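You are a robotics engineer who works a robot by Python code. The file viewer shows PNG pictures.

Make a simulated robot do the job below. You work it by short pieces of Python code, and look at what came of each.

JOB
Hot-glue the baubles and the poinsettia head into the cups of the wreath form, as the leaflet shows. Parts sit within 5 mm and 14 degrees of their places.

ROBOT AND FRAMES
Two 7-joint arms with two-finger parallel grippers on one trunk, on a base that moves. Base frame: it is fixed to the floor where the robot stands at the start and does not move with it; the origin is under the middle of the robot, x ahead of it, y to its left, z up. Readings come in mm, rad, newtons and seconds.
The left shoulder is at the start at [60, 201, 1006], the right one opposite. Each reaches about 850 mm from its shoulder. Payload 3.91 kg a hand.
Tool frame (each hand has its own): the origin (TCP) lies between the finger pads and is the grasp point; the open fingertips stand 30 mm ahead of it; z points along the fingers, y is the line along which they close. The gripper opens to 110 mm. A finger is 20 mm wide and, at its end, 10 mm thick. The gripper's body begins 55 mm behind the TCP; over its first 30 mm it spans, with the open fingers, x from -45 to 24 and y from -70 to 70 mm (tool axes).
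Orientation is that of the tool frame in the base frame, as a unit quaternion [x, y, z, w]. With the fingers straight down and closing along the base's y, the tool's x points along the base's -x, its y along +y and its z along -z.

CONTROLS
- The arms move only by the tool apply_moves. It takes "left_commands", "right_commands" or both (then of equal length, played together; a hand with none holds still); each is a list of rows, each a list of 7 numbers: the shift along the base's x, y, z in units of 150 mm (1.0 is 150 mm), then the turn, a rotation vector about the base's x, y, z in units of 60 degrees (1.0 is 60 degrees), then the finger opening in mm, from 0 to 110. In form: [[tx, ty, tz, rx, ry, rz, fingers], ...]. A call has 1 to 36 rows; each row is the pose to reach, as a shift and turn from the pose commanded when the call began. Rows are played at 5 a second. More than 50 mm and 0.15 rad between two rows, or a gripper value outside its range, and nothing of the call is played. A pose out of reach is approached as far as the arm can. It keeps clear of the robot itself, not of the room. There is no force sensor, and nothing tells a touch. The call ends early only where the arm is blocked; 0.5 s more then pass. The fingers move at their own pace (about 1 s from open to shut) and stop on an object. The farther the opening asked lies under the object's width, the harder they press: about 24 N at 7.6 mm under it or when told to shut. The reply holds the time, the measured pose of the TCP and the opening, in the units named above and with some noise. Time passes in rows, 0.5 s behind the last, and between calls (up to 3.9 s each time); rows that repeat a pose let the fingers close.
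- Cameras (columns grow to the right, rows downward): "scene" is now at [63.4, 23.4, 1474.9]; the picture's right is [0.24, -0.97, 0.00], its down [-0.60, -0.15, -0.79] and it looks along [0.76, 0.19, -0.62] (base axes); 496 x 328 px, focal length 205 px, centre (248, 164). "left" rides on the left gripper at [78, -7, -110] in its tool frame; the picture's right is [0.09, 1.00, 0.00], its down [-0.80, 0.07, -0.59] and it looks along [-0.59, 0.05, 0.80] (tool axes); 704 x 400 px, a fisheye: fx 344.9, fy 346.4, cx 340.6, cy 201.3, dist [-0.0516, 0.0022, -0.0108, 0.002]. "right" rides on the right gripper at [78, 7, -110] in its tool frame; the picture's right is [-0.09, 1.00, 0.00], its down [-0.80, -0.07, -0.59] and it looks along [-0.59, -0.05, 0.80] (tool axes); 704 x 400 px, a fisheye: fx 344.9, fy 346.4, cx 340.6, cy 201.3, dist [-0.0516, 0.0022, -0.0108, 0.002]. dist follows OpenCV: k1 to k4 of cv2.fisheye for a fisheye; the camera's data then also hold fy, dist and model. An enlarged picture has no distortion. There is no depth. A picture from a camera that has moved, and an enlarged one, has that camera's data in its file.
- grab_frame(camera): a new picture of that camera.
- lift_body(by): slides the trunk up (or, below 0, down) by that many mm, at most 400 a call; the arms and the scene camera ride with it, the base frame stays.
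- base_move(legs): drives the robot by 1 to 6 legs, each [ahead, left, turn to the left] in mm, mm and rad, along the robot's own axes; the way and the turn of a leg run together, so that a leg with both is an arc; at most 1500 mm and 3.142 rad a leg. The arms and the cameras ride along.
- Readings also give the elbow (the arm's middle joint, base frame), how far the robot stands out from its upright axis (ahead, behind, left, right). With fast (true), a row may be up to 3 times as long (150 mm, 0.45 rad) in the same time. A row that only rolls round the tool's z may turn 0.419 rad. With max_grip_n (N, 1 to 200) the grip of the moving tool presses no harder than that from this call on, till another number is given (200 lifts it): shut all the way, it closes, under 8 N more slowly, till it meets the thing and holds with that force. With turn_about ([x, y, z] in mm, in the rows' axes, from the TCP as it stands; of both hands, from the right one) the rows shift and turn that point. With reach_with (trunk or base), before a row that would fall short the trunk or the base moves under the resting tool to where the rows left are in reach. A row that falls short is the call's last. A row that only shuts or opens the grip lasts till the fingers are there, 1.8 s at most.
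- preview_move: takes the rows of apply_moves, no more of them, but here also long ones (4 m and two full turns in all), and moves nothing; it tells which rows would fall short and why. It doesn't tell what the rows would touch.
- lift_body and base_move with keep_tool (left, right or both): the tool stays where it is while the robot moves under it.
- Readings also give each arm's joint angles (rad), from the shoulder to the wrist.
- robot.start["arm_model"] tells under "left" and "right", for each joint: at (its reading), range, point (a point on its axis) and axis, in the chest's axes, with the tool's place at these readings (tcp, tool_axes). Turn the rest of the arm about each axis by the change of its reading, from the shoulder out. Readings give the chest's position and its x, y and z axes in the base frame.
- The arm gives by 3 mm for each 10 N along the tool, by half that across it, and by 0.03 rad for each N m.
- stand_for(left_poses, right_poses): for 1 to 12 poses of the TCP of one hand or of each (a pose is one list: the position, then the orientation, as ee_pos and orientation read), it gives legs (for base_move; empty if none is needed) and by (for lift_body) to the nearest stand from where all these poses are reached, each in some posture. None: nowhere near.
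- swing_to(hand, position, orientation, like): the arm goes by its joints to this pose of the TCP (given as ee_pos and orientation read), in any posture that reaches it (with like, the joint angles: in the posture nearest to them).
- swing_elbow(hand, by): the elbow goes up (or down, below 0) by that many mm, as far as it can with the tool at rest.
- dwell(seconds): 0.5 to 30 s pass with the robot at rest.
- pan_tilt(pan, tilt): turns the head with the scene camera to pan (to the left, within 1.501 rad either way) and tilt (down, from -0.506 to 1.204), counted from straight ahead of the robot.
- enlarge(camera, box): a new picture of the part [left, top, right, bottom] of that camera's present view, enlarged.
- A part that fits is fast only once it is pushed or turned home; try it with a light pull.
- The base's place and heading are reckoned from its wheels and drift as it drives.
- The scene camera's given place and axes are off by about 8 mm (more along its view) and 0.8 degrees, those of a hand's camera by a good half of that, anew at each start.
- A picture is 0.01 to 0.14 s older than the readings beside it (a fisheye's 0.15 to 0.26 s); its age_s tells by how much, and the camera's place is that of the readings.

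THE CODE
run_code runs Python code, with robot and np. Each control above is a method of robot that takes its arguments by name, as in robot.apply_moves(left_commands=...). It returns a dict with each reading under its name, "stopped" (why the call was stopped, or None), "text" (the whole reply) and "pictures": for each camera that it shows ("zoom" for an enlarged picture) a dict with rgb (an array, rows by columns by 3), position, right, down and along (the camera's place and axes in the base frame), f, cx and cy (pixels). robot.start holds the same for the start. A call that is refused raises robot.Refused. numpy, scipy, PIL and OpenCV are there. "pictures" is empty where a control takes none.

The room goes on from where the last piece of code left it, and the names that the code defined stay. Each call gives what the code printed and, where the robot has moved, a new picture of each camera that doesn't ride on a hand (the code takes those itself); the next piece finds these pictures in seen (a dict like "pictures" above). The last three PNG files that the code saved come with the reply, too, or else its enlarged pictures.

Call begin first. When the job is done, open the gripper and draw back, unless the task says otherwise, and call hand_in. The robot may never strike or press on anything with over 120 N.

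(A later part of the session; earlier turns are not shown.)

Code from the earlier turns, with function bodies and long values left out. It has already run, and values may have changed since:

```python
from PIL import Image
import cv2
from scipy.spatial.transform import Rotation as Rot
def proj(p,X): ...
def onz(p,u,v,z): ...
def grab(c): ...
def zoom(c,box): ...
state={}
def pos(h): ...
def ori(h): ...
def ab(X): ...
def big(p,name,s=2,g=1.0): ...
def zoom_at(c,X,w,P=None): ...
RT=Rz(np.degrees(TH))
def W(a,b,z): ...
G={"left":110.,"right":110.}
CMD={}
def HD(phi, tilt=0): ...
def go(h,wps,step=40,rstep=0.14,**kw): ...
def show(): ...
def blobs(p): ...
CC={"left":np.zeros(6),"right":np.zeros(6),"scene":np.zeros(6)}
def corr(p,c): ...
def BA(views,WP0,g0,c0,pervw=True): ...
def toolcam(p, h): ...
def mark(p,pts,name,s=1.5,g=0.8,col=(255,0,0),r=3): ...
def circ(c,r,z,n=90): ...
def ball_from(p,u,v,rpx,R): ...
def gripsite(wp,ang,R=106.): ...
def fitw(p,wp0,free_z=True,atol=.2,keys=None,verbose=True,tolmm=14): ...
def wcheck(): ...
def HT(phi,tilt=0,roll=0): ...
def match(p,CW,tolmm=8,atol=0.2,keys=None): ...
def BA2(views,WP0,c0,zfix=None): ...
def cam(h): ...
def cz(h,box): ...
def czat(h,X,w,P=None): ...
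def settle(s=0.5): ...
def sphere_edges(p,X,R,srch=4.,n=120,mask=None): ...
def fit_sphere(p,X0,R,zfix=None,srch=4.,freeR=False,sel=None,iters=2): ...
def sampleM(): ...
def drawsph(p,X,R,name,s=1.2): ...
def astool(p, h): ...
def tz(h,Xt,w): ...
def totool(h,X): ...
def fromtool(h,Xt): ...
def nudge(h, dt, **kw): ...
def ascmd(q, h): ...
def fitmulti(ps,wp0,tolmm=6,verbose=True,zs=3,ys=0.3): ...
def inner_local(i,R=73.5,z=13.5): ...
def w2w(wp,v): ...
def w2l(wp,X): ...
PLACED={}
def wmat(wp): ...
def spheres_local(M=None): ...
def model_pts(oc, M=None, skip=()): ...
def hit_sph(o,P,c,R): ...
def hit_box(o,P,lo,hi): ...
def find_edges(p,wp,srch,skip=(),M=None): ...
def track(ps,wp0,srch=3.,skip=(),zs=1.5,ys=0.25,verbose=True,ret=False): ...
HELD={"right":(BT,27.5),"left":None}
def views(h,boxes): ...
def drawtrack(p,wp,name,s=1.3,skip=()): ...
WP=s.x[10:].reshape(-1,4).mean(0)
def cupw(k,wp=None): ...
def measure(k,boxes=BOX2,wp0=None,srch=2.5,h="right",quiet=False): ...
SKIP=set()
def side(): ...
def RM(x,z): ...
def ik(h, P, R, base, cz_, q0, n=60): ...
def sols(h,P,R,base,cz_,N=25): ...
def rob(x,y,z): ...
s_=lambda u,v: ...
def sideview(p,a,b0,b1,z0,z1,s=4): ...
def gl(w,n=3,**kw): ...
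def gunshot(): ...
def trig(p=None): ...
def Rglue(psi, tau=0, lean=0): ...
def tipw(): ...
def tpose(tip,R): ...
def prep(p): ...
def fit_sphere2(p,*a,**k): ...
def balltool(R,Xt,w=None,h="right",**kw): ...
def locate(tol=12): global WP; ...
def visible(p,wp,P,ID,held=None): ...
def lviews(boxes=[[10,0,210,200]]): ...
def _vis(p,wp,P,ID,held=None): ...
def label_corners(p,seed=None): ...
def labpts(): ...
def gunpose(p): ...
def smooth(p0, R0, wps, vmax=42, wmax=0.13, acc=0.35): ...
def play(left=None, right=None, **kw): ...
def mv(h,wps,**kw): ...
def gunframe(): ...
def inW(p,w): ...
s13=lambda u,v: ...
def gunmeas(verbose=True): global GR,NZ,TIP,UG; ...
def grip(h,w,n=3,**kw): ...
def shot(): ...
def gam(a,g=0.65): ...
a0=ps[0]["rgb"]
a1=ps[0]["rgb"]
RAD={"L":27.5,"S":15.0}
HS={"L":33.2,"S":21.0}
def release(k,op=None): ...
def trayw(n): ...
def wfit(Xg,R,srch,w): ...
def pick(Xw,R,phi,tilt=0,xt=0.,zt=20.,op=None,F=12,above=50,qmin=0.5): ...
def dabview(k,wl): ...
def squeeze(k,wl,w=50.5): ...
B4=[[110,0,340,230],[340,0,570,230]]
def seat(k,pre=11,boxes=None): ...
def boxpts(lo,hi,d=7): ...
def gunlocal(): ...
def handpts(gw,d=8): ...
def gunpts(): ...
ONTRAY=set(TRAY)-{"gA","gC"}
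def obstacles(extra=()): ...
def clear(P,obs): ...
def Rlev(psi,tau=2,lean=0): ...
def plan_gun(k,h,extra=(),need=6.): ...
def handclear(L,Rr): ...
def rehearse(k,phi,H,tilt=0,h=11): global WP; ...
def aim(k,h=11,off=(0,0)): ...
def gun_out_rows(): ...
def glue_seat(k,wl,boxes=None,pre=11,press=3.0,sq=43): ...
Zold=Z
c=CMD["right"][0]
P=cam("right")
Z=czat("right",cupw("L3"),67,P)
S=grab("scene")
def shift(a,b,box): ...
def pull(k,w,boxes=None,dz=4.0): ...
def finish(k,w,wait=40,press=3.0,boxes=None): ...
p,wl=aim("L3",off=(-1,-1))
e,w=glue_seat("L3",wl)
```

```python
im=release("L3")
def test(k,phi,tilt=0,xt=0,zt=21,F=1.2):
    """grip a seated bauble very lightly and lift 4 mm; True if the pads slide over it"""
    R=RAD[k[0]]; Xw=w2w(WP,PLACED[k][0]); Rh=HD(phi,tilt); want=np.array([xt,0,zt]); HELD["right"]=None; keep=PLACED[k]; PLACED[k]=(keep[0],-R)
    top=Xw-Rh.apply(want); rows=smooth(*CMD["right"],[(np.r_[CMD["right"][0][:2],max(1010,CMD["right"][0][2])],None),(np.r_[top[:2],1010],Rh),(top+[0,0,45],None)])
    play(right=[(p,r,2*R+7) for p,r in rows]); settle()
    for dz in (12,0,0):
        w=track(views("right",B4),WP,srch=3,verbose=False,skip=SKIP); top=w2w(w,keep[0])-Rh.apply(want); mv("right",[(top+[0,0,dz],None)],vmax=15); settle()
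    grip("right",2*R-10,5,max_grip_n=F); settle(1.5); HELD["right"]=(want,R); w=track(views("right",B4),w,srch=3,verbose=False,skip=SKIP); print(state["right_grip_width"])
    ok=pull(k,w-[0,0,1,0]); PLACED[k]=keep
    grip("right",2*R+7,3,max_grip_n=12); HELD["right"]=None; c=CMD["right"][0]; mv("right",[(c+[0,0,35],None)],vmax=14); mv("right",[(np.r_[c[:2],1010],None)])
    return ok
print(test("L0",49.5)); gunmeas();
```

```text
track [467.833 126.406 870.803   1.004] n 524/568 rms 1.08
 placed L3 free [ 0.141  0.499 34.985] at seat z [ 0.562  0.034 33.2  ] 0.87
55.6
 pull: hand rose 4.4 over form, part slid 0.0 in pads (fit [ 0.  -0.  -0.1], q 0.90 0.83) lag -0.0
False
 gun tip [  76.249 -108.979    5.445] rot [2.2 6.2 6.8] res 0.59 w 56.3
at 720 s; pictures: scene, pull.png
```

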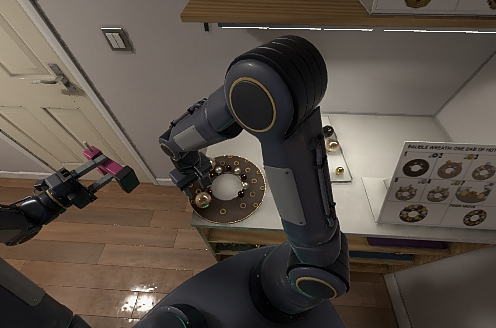

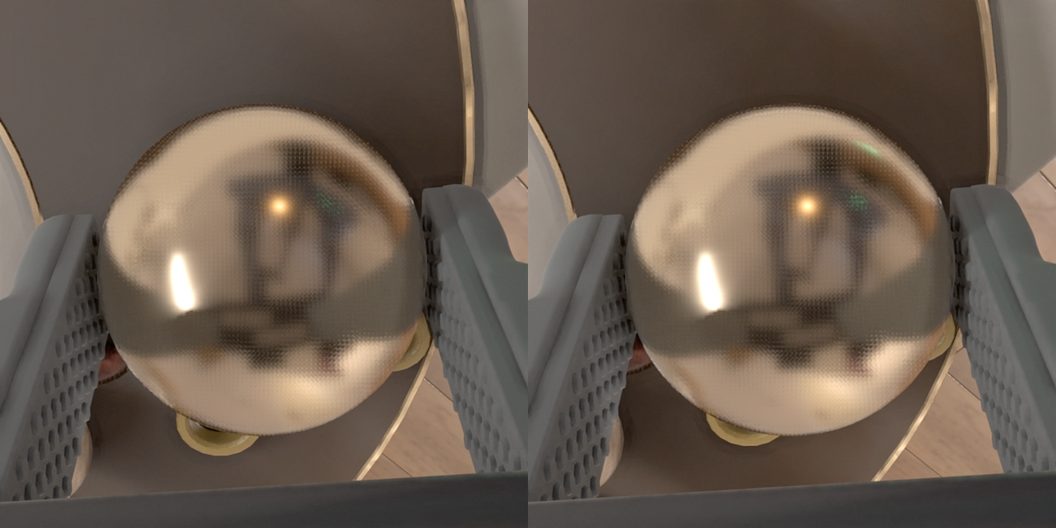

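```python
def letgo(k,op=None):
    X,R=HELD["right"]; grip("right",op or 2*R+7,3); t=state["time_s"]; HELD["right"]=(X,R); return t
im2=pick(trayw("gB"),27.5,5.4); ONTRAY.discard("gB"); rehearse("L6",43.5,HS["L"]); p,wl=aim("L6",h=9,off=(-1.2,-0.5))
e,w=glue_seat("L6",wl,press=1.0,sq=50.5); t_seat=state["time_s"]
im=release("L6"); print(state["time_s"]-t_seat); Image.fromarray(np.hstack([im2,im])).save("a.png")
for i in range(3): settle(30)
```

```text
hover [ 681.78  -310.945  898.477] [ 681.057 -310.991  900.3  ] 0.97
 at [ 680.499 -310.577  900.162] [0.592 0.467 0.   ] 0.93
 held [ 0.097 -0.105 19.48 ] 0.93 54.9 54.9
 in hand [ 0.025 -0.041 19.52 ] 0.95
  part-cup [  0.73    2.239 119.569] wp [467.492 124.158 870.91    1.053] n 372 frac 0.91 rms 1.14
 gun plan (-40, 0, 0, np.float64(11.1))
 gun tip [  77.479 -108.333    7.748] rot [1.9 4.7 7.4] res 0.60 w 56.3
 tip-cup [ 1.026 -0.481 38.279] wl [467.8   124.855 869.447   0.696] 141 0.97 0.83
 tip-cup [0.793 0.272 8.195] wl [466.689 124.608 870.235   0.793] 157 0.95 1.09
 rows 15 11 hand clearance 89
  part-cup [-1.062 -0.539 44.067] wp [468.715 124.826 871.044   0.954] n 199 frac 0.94 rms 1.15
  part-cup [ 0.229  0.563 33.566] wp [468.331 124.18  869.678   0.989] n 167 frac 0.95 rms 1.07
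 squeeze w 53.1 0.9 s; seated 5.8 s after its end lag [-0.839 -0.835  1.736] gun w 56.0
track [467.975 124.569 870.589   0.945] n 432/469 rms 1.04
 placed L6 free [-0.1    0.206 35.199] at seat z [ 0.436  0.645 33.2  ] 0.83
3.7999999999999545
at 847 s; pictures: scene, dab.png, a.png
```

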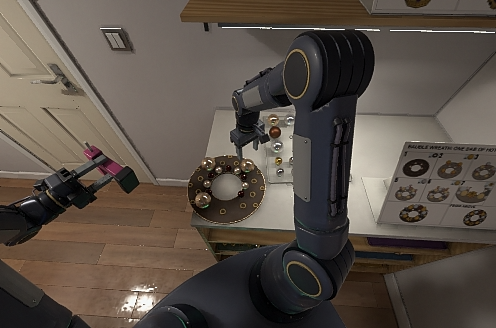

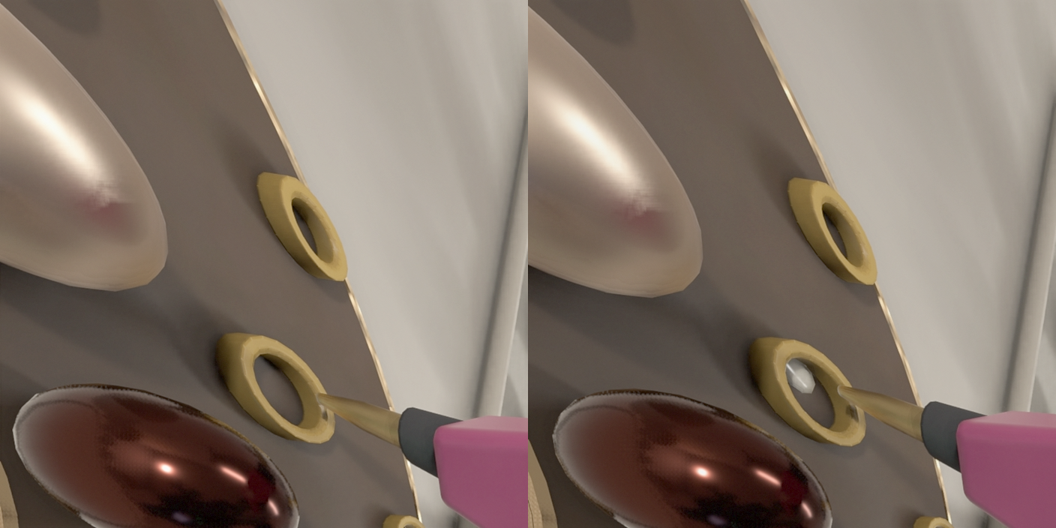

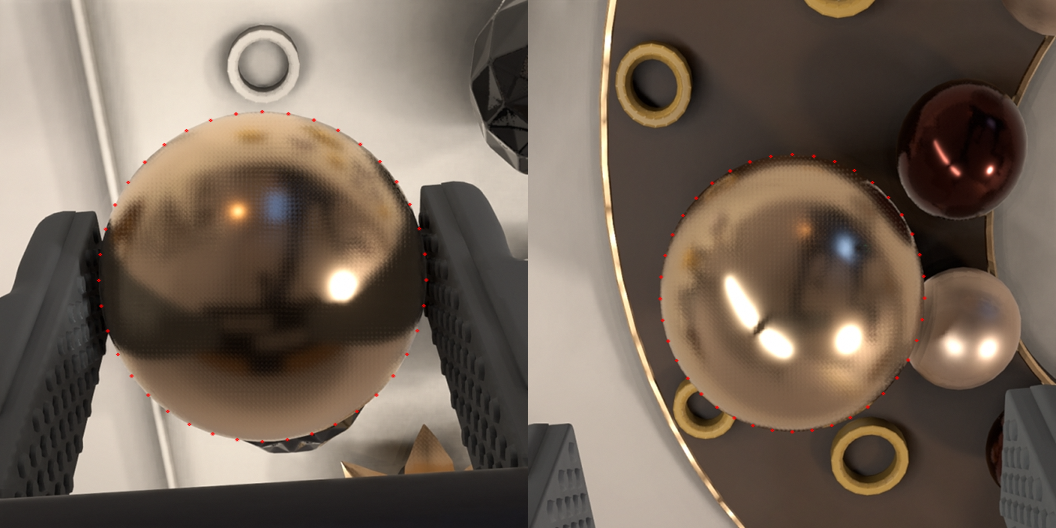

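```python
def gripform(ang,phi=None,h="right",zt=891.3):
    ga,gb,gph=gripsite(WP,ang); gph=((gph+90)%180-90) if phi is None else phi; Rh=HD(gph); HELD[h]=None
    rows=smooth(*CMD[h],[(np.r_[CMD[h][0][:2],max(1010,CMD[h][0][2])],None),(W(ga,gb,1010),Rh),(W(ga,gb,945),None)])
    play(**{h:[(p,r,104) for p,r in rows]}); settle()
    w=track(views(h,B4),WP,srch=4,skip=SKIP); ga,gb,_=gripsite(w,ang)
    mv(h,[(W(ga,gb,zt+8),None)],vmax=15); mv(h,[(W(ga,gb,zt),None)],vmax=4); settle(); print(ab(pos(h)-CMD[h][0]))
    grip(h,95,2,max_grip_n=200); print("form grip",grip(h,70,4)); settle(); return w
w=gripform(288.5); P0=(CMD["right"][0].copy(),CMD["right"][1])
S=grab("scene"); z0=zoom_at("scene",W(480,130,900),120,S)
ax=P0[1].apply([-1,0,0]); far=W(w[0],w[1],860)+P0[1].apply([0,1,0])*151
def tilted(t,lift=4): R=Rot.from_rotvec(-ax*np.radians(t)); return (far+R.apply(P0[0]-far)+[0,0,lift],R*P0[1])
print(ab(tilted(20)[0]),ab(P0[0]))
big(z0,"a.png",2,0.7); big(grab("right"),"b.png",1.3,0.7)
```

```text
track [468.778 125.809 870.151   0.956] n 298/322 rms 1.05
[-1.149  0.578  0.6  ]
form grip 91.1
[444.682  49.739 981.312] [436.825  24.74  891.3  ]
at 856 s; pictures: scene, a.png, b.png
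```

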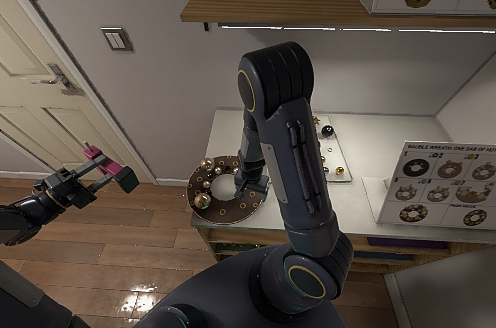

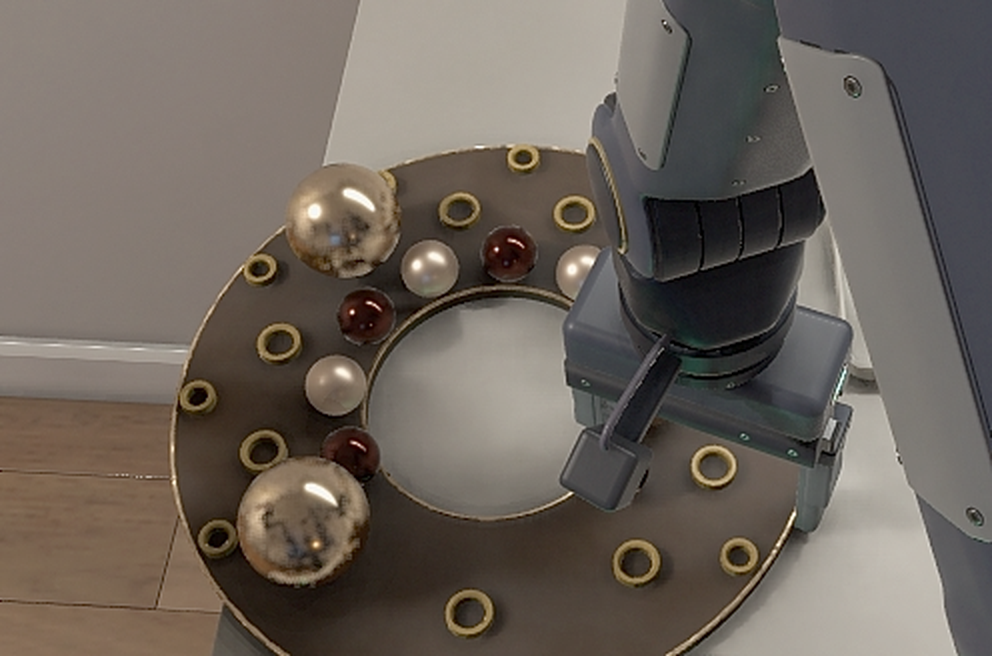

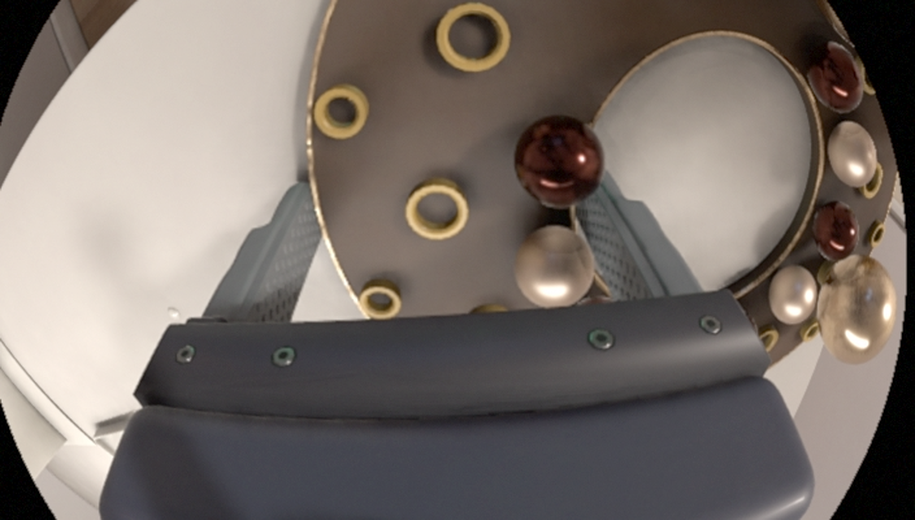

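```python
mv("right",[(P0[0]+[0,0,8],None)],vmax=3); mv("right",[(P0[0]+[0,0,70],None)],vmax=12)
mv("left",[tpose(W(470,330,1120),Rlev(-70))],wmax=0.06,acc=0.25); settle(1)
def wnow(): # form pose as rigid with right hand
    R=CMD["right"][1]*P0[1].inv(); return lambda l:R.apply(w2w(w,l)-P0[0])+CMD["right"][0]
def overlay(p,f,s=1.4):
    pts=[]; o=p["position"]
    for c,R in spheres_local():
        X=f(c); R=abs(R); d=X-o; D=np.linalg.norm(d); d/=D; e1=np.cross(d,p["down"]); e1/=np.linalg.norm(e1); e2=np.cross(d,e1); al=np.arcsin(R/D)
        pts+=[o+100*(np.cos(al)*d+np.sin(al)*(np.cos(t)*e1+np.sin(t)*e2)) for t in np.linspace(0,6.283,24,endpoint=False)]
    return mark(p,pts,None,s,0.7,col=(0,255,0),r=1)
def snap():
    f=wnow(); P=cam("left"); uv=np.array([proj(P,f(PLACED[k][0])) for k in PLACED]); c=(uv.min(0)+uv.max(0))/2; print(uv.round())
    l,t=int(np.clip(c[0]-110,0,484)),int(np.clip(c[1]-110,0,180)); return overlay(cz("left",[l,t,l+220,t+220]),f,1.1)
i0=snap(); P1=(CMD["right"][0].copy(),CMD["right"][1])
mv("right",[(None,P1[1]*Rot.from_euler("y",20,degrees=True))],wmax=0.03); settle(1.5); print(RT.inv().apply(CMD["right"][1].apply([0,0,-1])))
i1=snap(); Image.fromarray(np.hstack([i0,i1])).save("a.png"); big(zoom_at("scene",W(480,130,950),120),"b.png",2,0.7)
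```

```text
[[ 69. 149.]
 [ 80. -16.]
 [154.   7.]]
[ 0.326 -0.103  0.94 ]
[[ 93. 138.]
 [ 70. -12.]
 [134.  12.]]
at 869 s; pictures: scene, a.png, b.png
```

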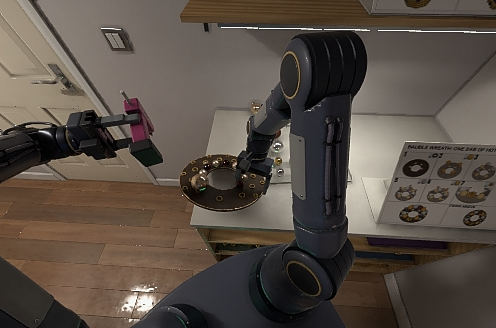

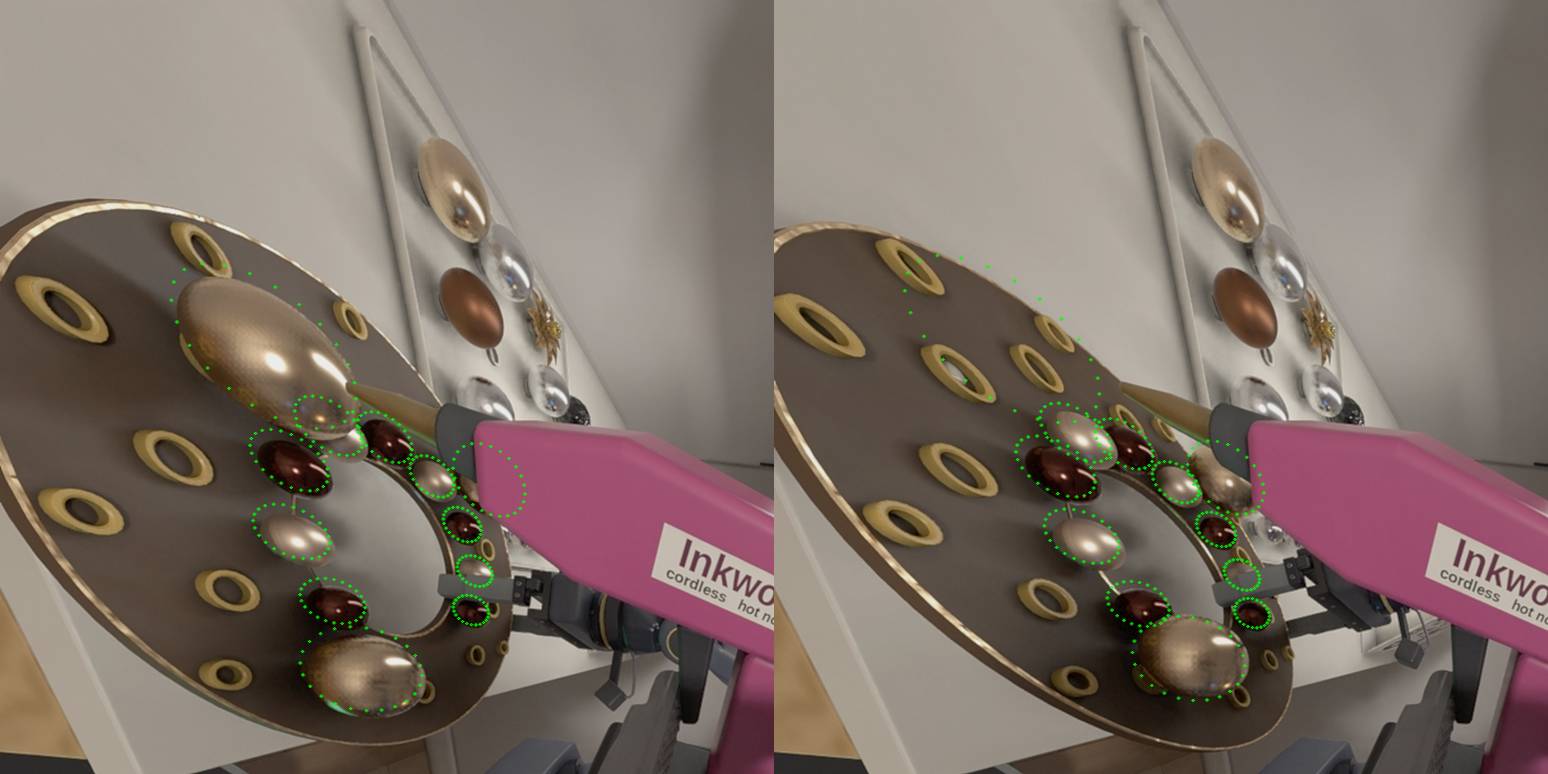

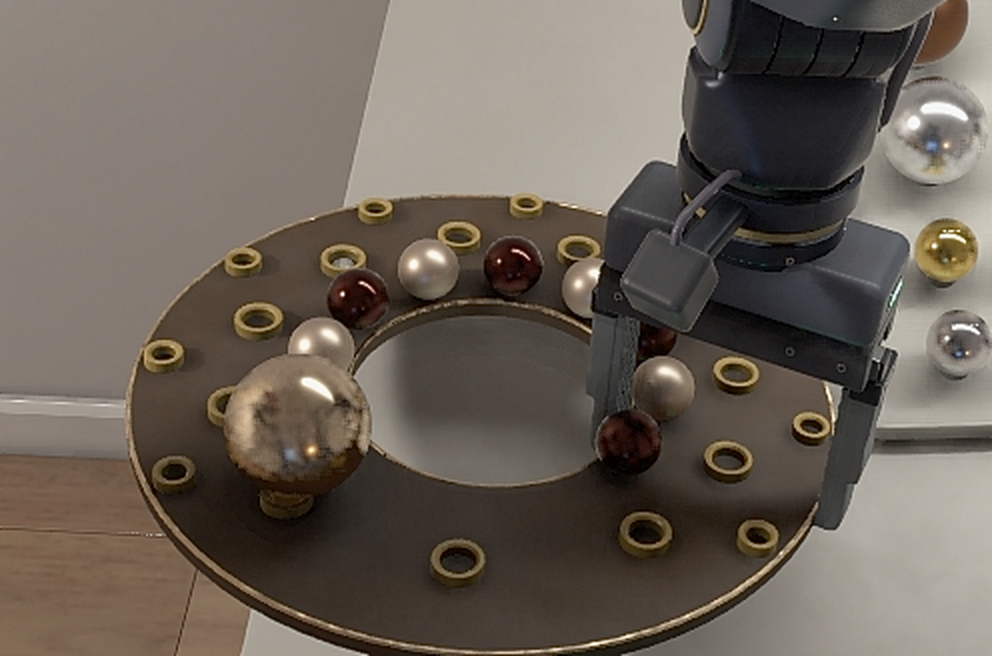

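```python
import inspect
print(pos("right"), ori("right"), G)
print(P0, P1)
```

```text
[317.3 299.3 961.3] Rotation.from_matrix(array([[-0.866, -0.39 , -0.313],
                            [-0.367,  0.921, -0.134],
                            [ 0.34 , -0.001, -0.94 ]])) {'left': 54.2, 'right': 70}
(array([317.151, 301.402, 891.3  ]), Rotation.from_matrix(array([[-0.922, -0.388,  0.   ],
                            [-0.388,  0.922,  0.   ],
                            [-0.   ,  0.   , -1.   ]]))) (array([317.151, 301.402, 961.3  ]), Rotation.from_matrix(array([[-0.922, -0.388,  0.   ],
                            [-0.388,  0.922,  0.   ],
                            [-0.   ,  0.   , -1.   ]])))
at 869 s; pictures: none, as the robot has not moved
```

```python
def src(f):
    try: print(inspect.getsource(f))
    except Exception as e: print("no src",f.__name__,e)
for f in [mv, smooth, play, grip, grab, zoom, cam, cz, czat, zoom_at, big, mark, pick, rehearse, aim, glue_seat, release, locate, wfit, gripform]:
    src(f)
```

```text
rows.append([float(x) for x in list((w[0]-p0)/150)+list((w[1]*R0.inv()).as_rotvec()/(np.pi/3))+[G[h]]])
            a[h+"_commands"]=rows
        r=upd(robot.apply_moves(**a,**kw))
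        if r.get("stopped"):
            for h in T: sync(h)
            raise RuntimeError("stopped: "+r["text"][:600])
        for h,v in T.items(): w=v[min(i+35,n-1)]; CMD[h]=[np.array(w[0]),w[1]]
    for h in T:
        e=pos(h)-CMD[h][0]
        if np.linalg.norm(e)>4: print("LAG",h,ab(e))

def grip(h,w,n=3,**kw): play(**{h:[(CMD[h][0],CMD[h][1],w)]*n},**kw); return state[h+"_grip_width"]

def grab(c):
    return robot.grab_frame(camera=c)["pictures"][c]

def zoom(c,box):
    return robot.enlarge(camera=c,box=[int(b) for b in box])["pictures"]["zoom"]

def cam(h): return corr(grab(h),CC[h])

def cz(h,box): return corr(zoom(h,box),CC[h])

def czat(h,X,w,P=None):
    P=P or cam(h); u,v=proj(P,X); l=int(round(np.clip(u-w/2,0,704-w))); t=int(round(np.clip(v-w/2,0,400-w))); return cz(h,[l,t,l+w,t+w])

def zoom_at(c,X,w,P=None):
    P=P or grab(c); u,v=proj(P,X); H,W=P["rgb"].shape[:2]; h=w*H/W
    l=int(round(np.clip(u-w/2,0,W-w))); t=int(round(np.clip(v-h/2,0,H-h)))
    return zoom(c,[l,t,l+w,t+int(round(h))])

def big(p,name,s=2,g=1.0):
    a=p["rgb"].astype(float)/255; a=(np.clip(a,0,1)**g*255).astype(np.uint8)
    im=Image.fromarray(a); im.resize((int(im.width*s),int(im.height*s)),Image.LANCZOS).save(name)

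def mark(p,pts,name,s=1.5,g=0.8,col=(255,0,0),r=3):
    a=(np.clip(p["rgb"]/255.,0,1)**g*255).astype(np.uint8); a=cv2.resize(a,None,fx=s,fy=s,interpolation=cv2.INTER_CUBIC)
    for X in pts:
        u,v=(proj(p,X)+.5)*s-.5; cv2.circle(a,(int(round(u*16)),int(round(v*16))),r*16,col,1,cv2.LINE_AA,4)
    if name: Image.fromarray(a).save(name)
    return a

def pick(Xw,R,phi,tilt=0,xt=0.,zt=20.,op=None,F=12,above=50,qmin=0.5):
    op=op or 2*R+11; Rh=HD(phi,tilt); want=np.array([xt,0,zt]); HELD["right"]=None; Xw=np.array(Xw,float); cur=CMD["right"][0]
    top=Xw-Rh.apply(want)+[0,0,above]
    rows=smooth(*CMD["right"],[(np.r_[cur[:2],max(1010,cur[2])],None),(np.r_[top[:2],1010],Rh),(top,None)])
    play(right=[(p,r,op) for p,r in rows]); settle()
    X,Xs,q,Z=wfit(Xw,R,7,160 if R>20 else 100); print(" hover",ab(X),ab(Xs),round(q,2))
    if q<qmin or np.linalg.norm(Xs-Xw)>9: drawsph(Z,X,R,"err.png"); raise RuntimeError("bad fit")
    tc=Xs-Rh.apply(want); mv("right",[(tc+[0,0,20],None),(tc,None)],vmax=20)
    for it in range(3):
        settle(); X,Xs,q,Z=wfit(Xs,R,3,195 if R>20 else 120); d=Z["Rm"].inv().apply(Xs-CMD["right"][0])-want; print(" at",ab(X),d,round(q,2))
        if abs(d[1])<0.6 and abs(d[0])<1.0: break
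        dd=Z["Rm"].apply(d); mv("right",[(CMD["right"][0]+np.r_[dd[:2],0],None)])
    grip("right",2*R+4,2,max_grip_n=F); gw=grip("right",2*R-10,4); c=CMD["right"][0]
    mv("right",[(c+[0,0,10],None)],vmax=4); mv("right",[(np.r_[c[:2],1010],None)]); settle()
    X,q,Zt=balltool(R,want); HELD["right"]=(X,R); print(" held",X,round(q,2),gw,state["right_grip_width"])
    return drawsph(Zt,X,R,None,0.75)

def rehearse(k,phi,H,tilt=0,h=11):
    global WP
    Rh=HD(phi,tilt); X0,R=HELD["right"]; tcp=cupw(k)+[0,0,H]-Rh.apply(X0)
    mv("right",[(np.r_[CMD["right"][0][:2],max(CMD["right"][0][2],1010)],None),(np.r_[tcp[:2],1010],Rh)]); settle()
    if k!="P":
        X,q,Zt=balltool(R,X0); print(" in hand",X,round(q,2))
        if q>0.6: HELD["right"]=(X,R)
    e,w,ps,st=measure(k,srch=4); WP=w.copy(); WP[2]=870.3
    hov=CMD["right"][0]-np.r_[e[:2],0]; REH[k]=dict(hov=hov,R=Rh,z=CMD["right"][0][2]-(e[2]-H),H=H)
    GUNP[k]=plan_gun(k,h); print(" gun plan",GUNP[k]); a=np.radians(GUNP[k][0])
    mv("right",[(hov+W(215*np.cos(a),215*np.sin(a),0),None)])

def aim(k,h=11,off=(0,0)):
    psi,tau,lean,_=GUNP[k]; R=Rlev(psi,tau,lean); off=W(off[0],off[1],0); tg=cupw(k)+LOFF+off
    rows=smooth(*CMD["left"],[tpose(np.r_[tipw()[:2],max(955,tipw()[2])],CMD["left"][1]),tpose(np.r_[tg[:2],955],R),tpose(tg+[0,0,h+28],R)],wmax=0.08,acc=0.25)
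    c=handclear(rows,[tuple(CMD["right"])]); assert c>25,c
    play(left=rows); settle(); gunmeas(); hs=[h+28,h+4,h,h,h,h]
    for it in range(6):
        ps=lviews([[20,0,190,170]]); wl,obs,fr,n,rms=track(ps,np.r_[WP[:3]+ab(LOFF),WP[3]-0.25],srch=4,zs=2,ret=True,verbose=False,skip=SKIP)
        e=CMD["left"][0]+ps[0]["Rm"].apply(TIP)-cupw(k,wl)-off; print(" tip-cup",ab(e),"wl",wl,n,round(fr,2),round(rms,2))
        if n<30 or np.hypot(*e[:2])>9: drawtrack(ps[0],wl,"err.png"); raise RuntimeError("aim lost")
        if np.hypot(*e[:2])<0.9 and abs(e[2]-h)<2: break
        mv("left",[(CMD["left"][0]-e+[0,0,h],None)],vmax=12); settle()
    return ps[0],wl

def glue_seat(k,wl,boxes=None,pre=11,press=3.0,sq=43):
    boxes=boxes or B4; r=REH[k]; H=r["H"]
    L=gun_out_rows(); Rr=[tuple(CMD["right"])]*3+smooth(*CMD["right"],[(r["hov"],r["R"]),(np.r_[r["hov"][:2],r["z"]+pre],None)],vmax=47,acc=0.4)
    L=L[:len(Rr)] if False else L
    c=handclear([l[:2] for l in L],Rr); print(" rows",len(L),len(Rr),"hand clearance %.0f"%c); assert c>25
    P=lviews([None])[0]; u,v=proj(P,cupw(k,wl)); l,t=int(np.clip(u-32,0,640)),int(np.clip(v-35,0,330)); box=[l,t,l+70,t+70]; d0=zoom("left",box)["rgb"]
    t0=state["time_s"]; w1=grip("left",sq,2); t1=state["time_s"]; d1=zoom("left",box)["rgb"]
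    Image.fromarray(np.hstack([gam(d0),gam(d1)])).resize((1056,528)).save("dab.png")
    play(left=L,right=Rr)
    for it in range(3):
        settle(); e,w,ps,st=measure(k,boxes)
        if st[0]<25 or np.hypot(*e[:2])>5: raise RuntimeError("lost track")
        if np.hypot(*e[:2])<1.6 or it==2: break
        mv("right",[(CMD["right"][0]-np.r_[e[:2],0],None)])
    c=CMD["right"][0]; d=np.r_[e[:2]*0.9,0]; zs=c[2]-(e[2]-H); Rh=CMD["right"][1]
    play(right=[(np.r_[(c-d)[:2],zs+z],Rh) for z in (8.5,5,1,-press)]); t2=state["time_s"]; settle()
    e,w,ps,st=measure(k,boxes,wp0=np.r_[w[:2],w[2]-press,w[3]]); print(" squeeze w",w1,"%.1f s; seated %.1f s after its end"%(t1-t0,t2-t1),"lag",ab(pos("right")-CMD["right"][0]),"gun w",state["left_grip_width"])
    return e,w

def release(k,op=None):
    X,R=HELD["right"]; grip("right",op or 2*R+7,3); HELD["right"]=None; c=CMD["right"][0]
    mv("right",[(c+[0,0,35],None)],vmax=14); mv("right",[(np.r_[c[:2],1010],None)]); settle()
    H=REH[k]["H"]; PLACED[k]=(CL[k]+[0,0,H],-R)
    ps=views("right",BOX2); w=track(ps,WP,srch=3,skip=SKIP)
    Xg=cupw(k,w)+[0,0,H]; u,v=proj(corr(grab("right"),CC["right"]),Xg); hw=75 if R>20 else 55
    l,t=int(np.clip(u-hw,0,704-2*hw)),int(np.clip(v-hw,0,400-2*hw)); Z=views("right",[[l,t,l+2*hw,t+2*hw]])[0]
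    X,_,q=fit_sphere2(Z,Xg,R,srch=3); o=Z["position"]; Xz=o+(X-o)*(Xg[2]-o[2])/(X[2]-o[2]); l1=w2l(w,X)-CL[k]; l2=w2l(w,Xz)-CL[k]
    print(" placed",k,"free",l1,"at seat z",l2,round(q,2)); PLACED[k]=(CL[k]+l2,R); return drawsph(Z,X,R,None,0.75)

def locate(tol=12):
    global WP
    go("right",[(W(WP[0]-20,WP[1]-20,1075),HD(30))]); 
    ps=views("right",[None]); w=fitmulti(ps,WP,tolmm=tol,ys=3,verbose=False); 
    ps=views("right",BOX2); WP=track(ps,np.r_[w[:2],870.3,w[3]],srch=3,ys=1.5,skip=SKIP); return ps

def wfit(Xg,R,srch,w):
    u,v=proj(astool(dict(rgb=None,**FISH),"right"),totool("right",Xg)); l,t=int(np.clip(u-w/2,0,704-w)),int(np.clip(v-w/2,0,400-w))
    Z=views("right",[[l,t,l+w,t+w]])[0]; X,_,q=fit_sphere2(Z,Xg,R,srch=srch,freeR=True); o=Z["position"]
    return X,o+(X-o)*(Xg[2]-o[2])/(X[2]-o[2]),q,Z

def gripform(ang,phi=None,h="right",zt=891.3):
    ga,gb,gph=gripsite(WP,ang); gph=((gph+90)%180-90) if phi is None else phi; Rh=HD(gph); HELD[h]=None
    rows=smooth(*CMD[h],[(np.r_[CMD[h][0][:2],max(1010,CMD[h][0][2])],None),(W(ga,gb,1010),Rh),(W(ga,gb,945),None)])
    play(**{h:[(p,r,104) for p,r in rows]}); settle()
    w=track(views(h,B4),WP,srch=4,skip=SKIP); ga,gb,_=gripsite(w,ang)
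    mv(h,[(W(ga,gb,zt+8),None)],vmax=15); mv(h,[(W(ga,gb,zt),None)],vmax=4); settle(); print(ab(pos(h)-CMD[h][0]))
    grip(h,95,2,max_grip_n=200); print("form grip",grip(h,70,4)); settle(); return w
at 869 s; pictures: none, as the robot has not moved
```

```python
pl=grab("left"); pr=grab("right"); psn=grab("scene")
big(pl,"l.png",2,0.8); big(pr,"r.png",2,0.8); big(psn,"s.png",2.5,0.8)
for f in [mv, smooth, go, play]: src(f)
```

```text
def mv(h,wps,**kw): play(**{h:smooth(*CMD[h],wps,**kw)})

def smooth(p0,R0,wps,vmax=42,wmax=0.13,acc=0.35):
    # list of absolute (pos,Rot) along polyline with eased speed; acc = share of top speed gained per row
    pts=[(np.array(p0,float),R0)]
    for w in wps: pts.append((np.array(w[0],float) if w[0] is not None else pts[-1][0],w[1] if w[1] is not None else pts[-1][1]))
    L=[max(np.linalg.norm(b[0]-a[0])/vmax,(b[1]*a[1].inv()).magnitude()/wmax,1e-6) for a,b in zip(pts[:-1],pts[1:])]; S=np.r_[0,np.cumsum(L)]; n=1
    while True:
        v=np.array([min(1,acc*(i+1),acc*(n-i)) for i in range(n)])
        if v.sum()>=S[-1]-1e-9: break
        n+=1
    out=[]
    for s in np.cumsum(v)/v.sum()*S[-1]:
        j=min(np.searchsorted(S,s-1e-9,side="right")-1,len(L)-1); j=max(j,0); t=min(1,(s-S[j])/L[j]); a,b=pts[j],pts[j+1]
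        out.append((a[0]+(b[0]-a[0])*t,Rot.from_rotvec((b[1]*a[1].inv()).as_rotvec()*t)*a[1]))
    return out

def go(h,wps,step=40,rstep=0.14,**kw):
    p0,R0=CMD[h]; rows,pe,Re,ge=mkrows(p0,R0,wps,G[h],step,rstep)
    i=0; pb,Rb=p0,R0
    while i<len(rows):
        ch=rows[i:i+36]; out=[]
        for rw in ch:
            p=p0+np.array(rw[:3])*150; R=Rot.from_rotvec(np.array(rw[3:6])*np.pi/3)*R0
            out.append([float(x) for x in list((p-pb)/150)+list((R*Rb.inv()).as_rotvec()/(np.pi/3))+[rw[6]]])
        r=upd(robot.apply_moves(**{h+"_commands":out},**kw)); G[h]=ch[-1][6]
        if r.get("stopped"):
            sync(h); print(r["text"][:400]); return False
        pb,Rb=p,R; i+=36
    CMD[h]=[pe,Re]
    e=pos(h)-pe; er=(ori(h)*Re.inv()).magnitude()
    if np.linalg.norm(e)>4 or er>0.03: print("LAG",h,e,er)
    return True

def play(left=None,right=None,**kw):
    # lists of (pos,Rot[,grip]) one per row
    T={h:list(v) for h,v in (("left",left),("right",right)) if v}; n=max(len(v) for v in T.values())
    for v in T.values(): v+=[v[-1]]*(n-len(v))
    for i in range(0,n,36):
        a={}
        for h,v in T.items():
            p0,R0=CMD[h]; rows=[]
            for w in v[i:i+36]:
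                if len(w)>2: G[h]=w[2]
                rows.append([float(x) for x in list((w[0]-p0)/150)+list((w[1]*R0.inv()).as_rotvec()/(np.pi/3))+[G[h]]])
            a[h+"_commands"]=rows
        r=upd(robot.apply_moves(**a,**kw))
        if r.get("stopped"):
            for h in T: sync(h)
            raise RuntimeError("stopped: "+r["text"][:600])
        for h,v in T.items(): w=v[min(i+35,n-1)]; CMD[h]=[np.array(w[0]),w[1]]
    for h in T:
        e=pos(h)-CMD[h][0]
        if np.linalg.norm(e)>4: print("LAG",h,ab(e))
at 869 s; pictures: l.png, r.png, s.png
```

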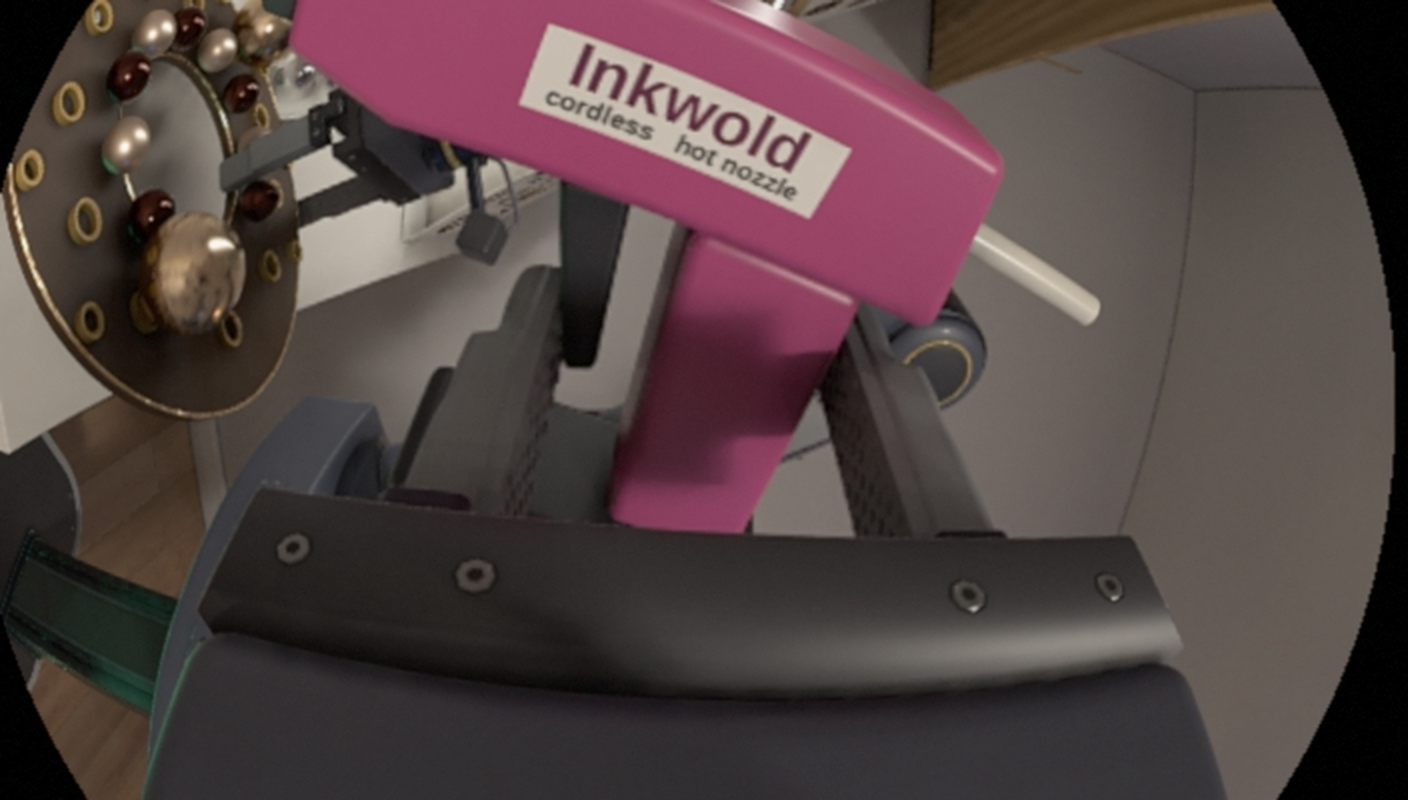

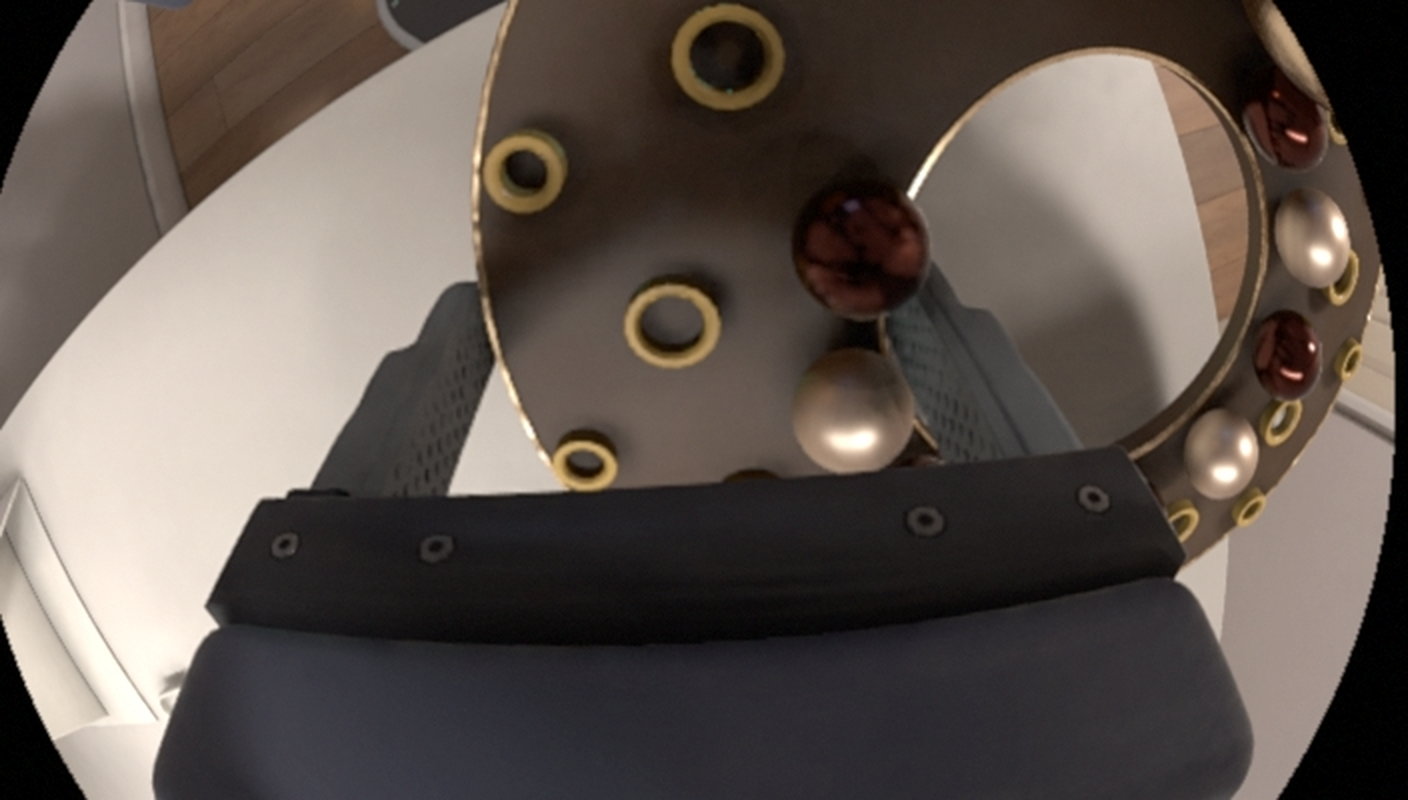

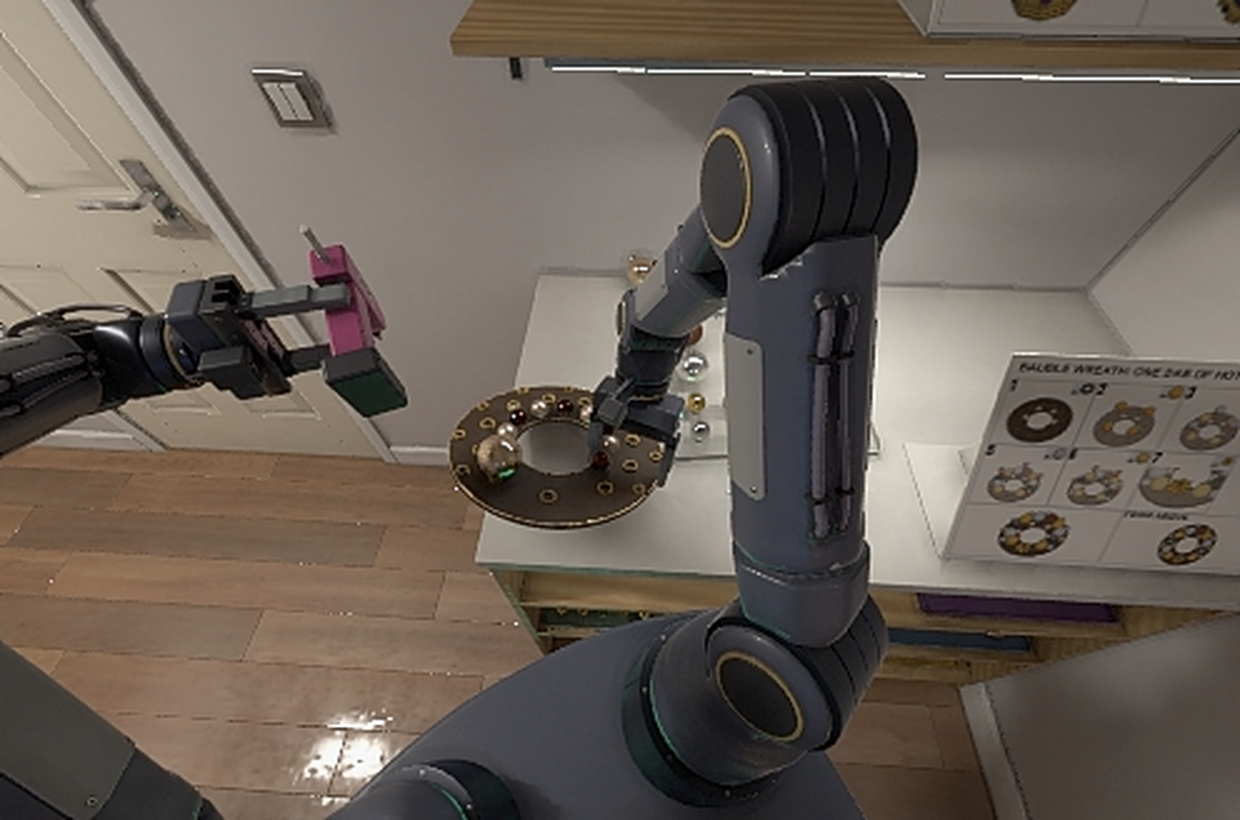

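```python
z1=zoom("left",[90,0,190,70]); z2=zoom("left",[40,80,150,190]); z3=zoom("scene",[170,85,300,215])
big(z1,"l.png",1.5,0.7); big(z2,"r.png",1.5,0.7); big(z3,"s.png",1.8,0.8)
print(proj(psn,trayw("gD")))
```

```text
[273.809 118.143]
at 869 s; pictures: l.png, r.png, s.png
```

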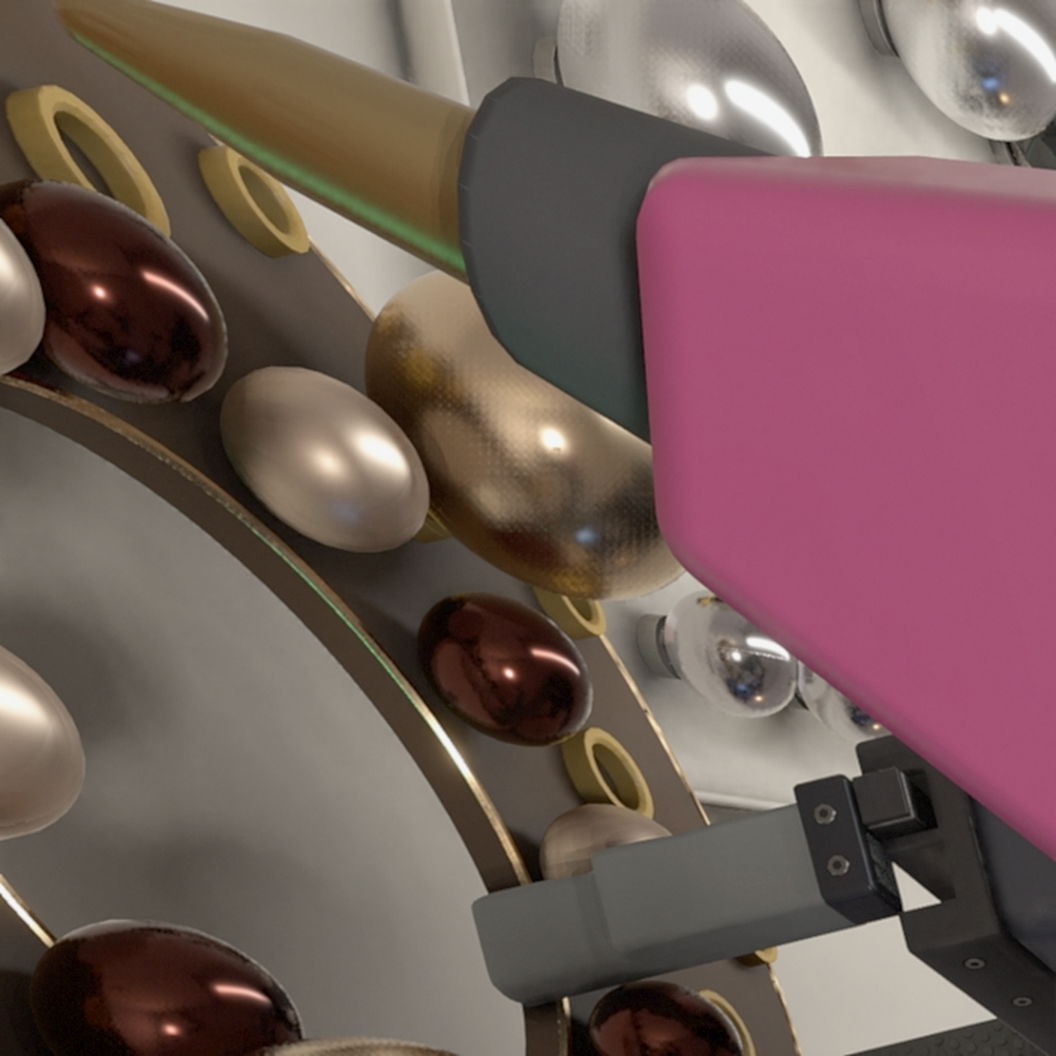

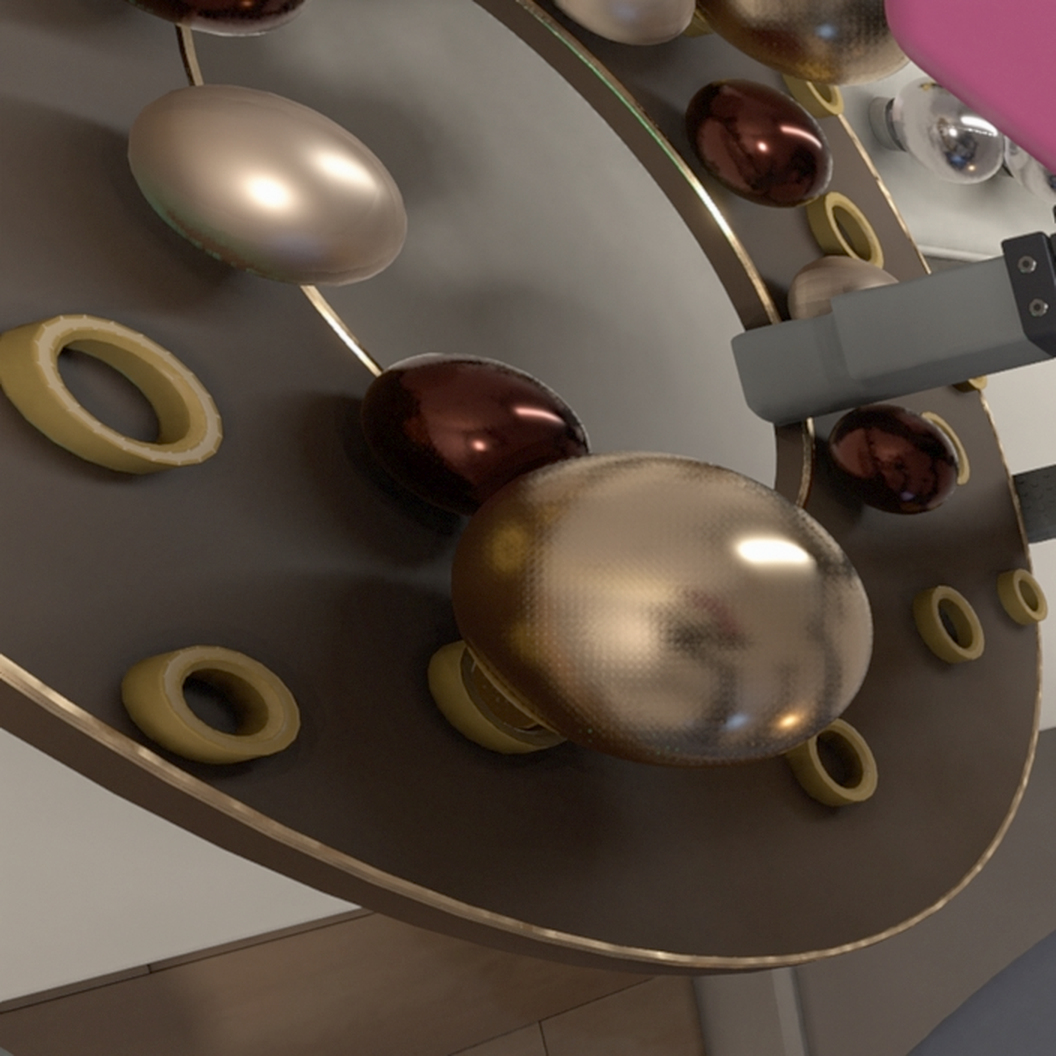

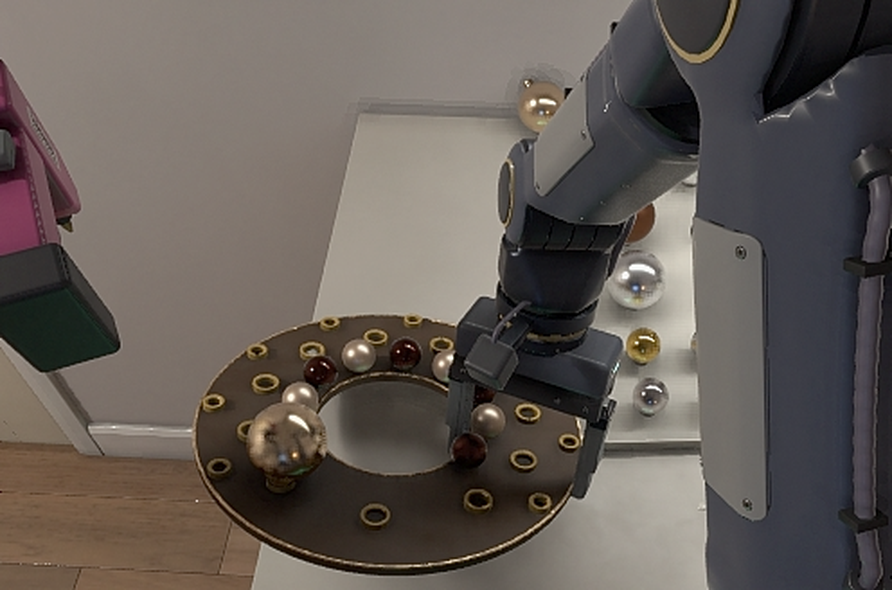

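```python
print(w, PLACED)
Rn=CMD["right"][1]*P0[1].inv()
T=lambda X: CMD["right"][0]+Rn.apply(np.array(X)-P0[0])
Z=corr(z1,CC["left"]); Z2=corr(z2,CC["left"])
def circ(c,r,n=24,z=0): return [c+np.array([r*np.cos(t),r*np.sin(t),z]) for t in np.linspace(0,2*np.pi,n,endpoint=False)]
def sil(Z,X,R,n=48):
    d=X-Z["position"]; D=np.linalg.norm(d); d/=D; u=np.cross(d,[0,0,1]); u/=np.linalg.norm(u); v=np.cross(d,u)
    rr=R*np.sqrt(1-(R/D)**2); c=X-d*R*R/D
    return [c+rr*(u*np.cos(t)+v*np.sin(t)) for t in np.linspace(0,2*np.pi,n,endpoint=False)]
for Zi,nm in ((Z,"l.png"),(Z2,"r.png")):
    pts=[]
    for k in ["L5","L6","L7","S5","S6","S4","L0","L1","S0","L9","P"]:
        pts+=[T(x) for x in circ(cupw(k,w),9 if k[0]!="S" else 6.5,12,2)]
    for k in ("L6","L0"): pts+=sil(Zi,T(cupw(k,w)+[0,0,33.2]),27.5)
    mark(Zi,pts,nm,1.5,0.7,r=2)
print(ab(onz(psn,(256,106),887.5)) if True else 0)
```

```text
[468.778 125.809 870.151   0.956] {'L0': (array([-82.982,  72.012,  33.2  ]), 27.5), 'L3': (array([76.27 , 79.836, 33.2  ]), 27.5), 'L6': (array([ 76.144, -79.157,  33.2  ]), 27.5)}
Traceback (most recent call last):
  File "code105", line 16, in <module>
    print(ab(onz(psn,(256,106),887.5)) if True else 0)
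             ~~~^^^^^^^^^^^^^^^^^^^^^
TypeError: onz() missing 1 required positional argument: 'z'
at 869 s; pictures: l.png, r.png
```

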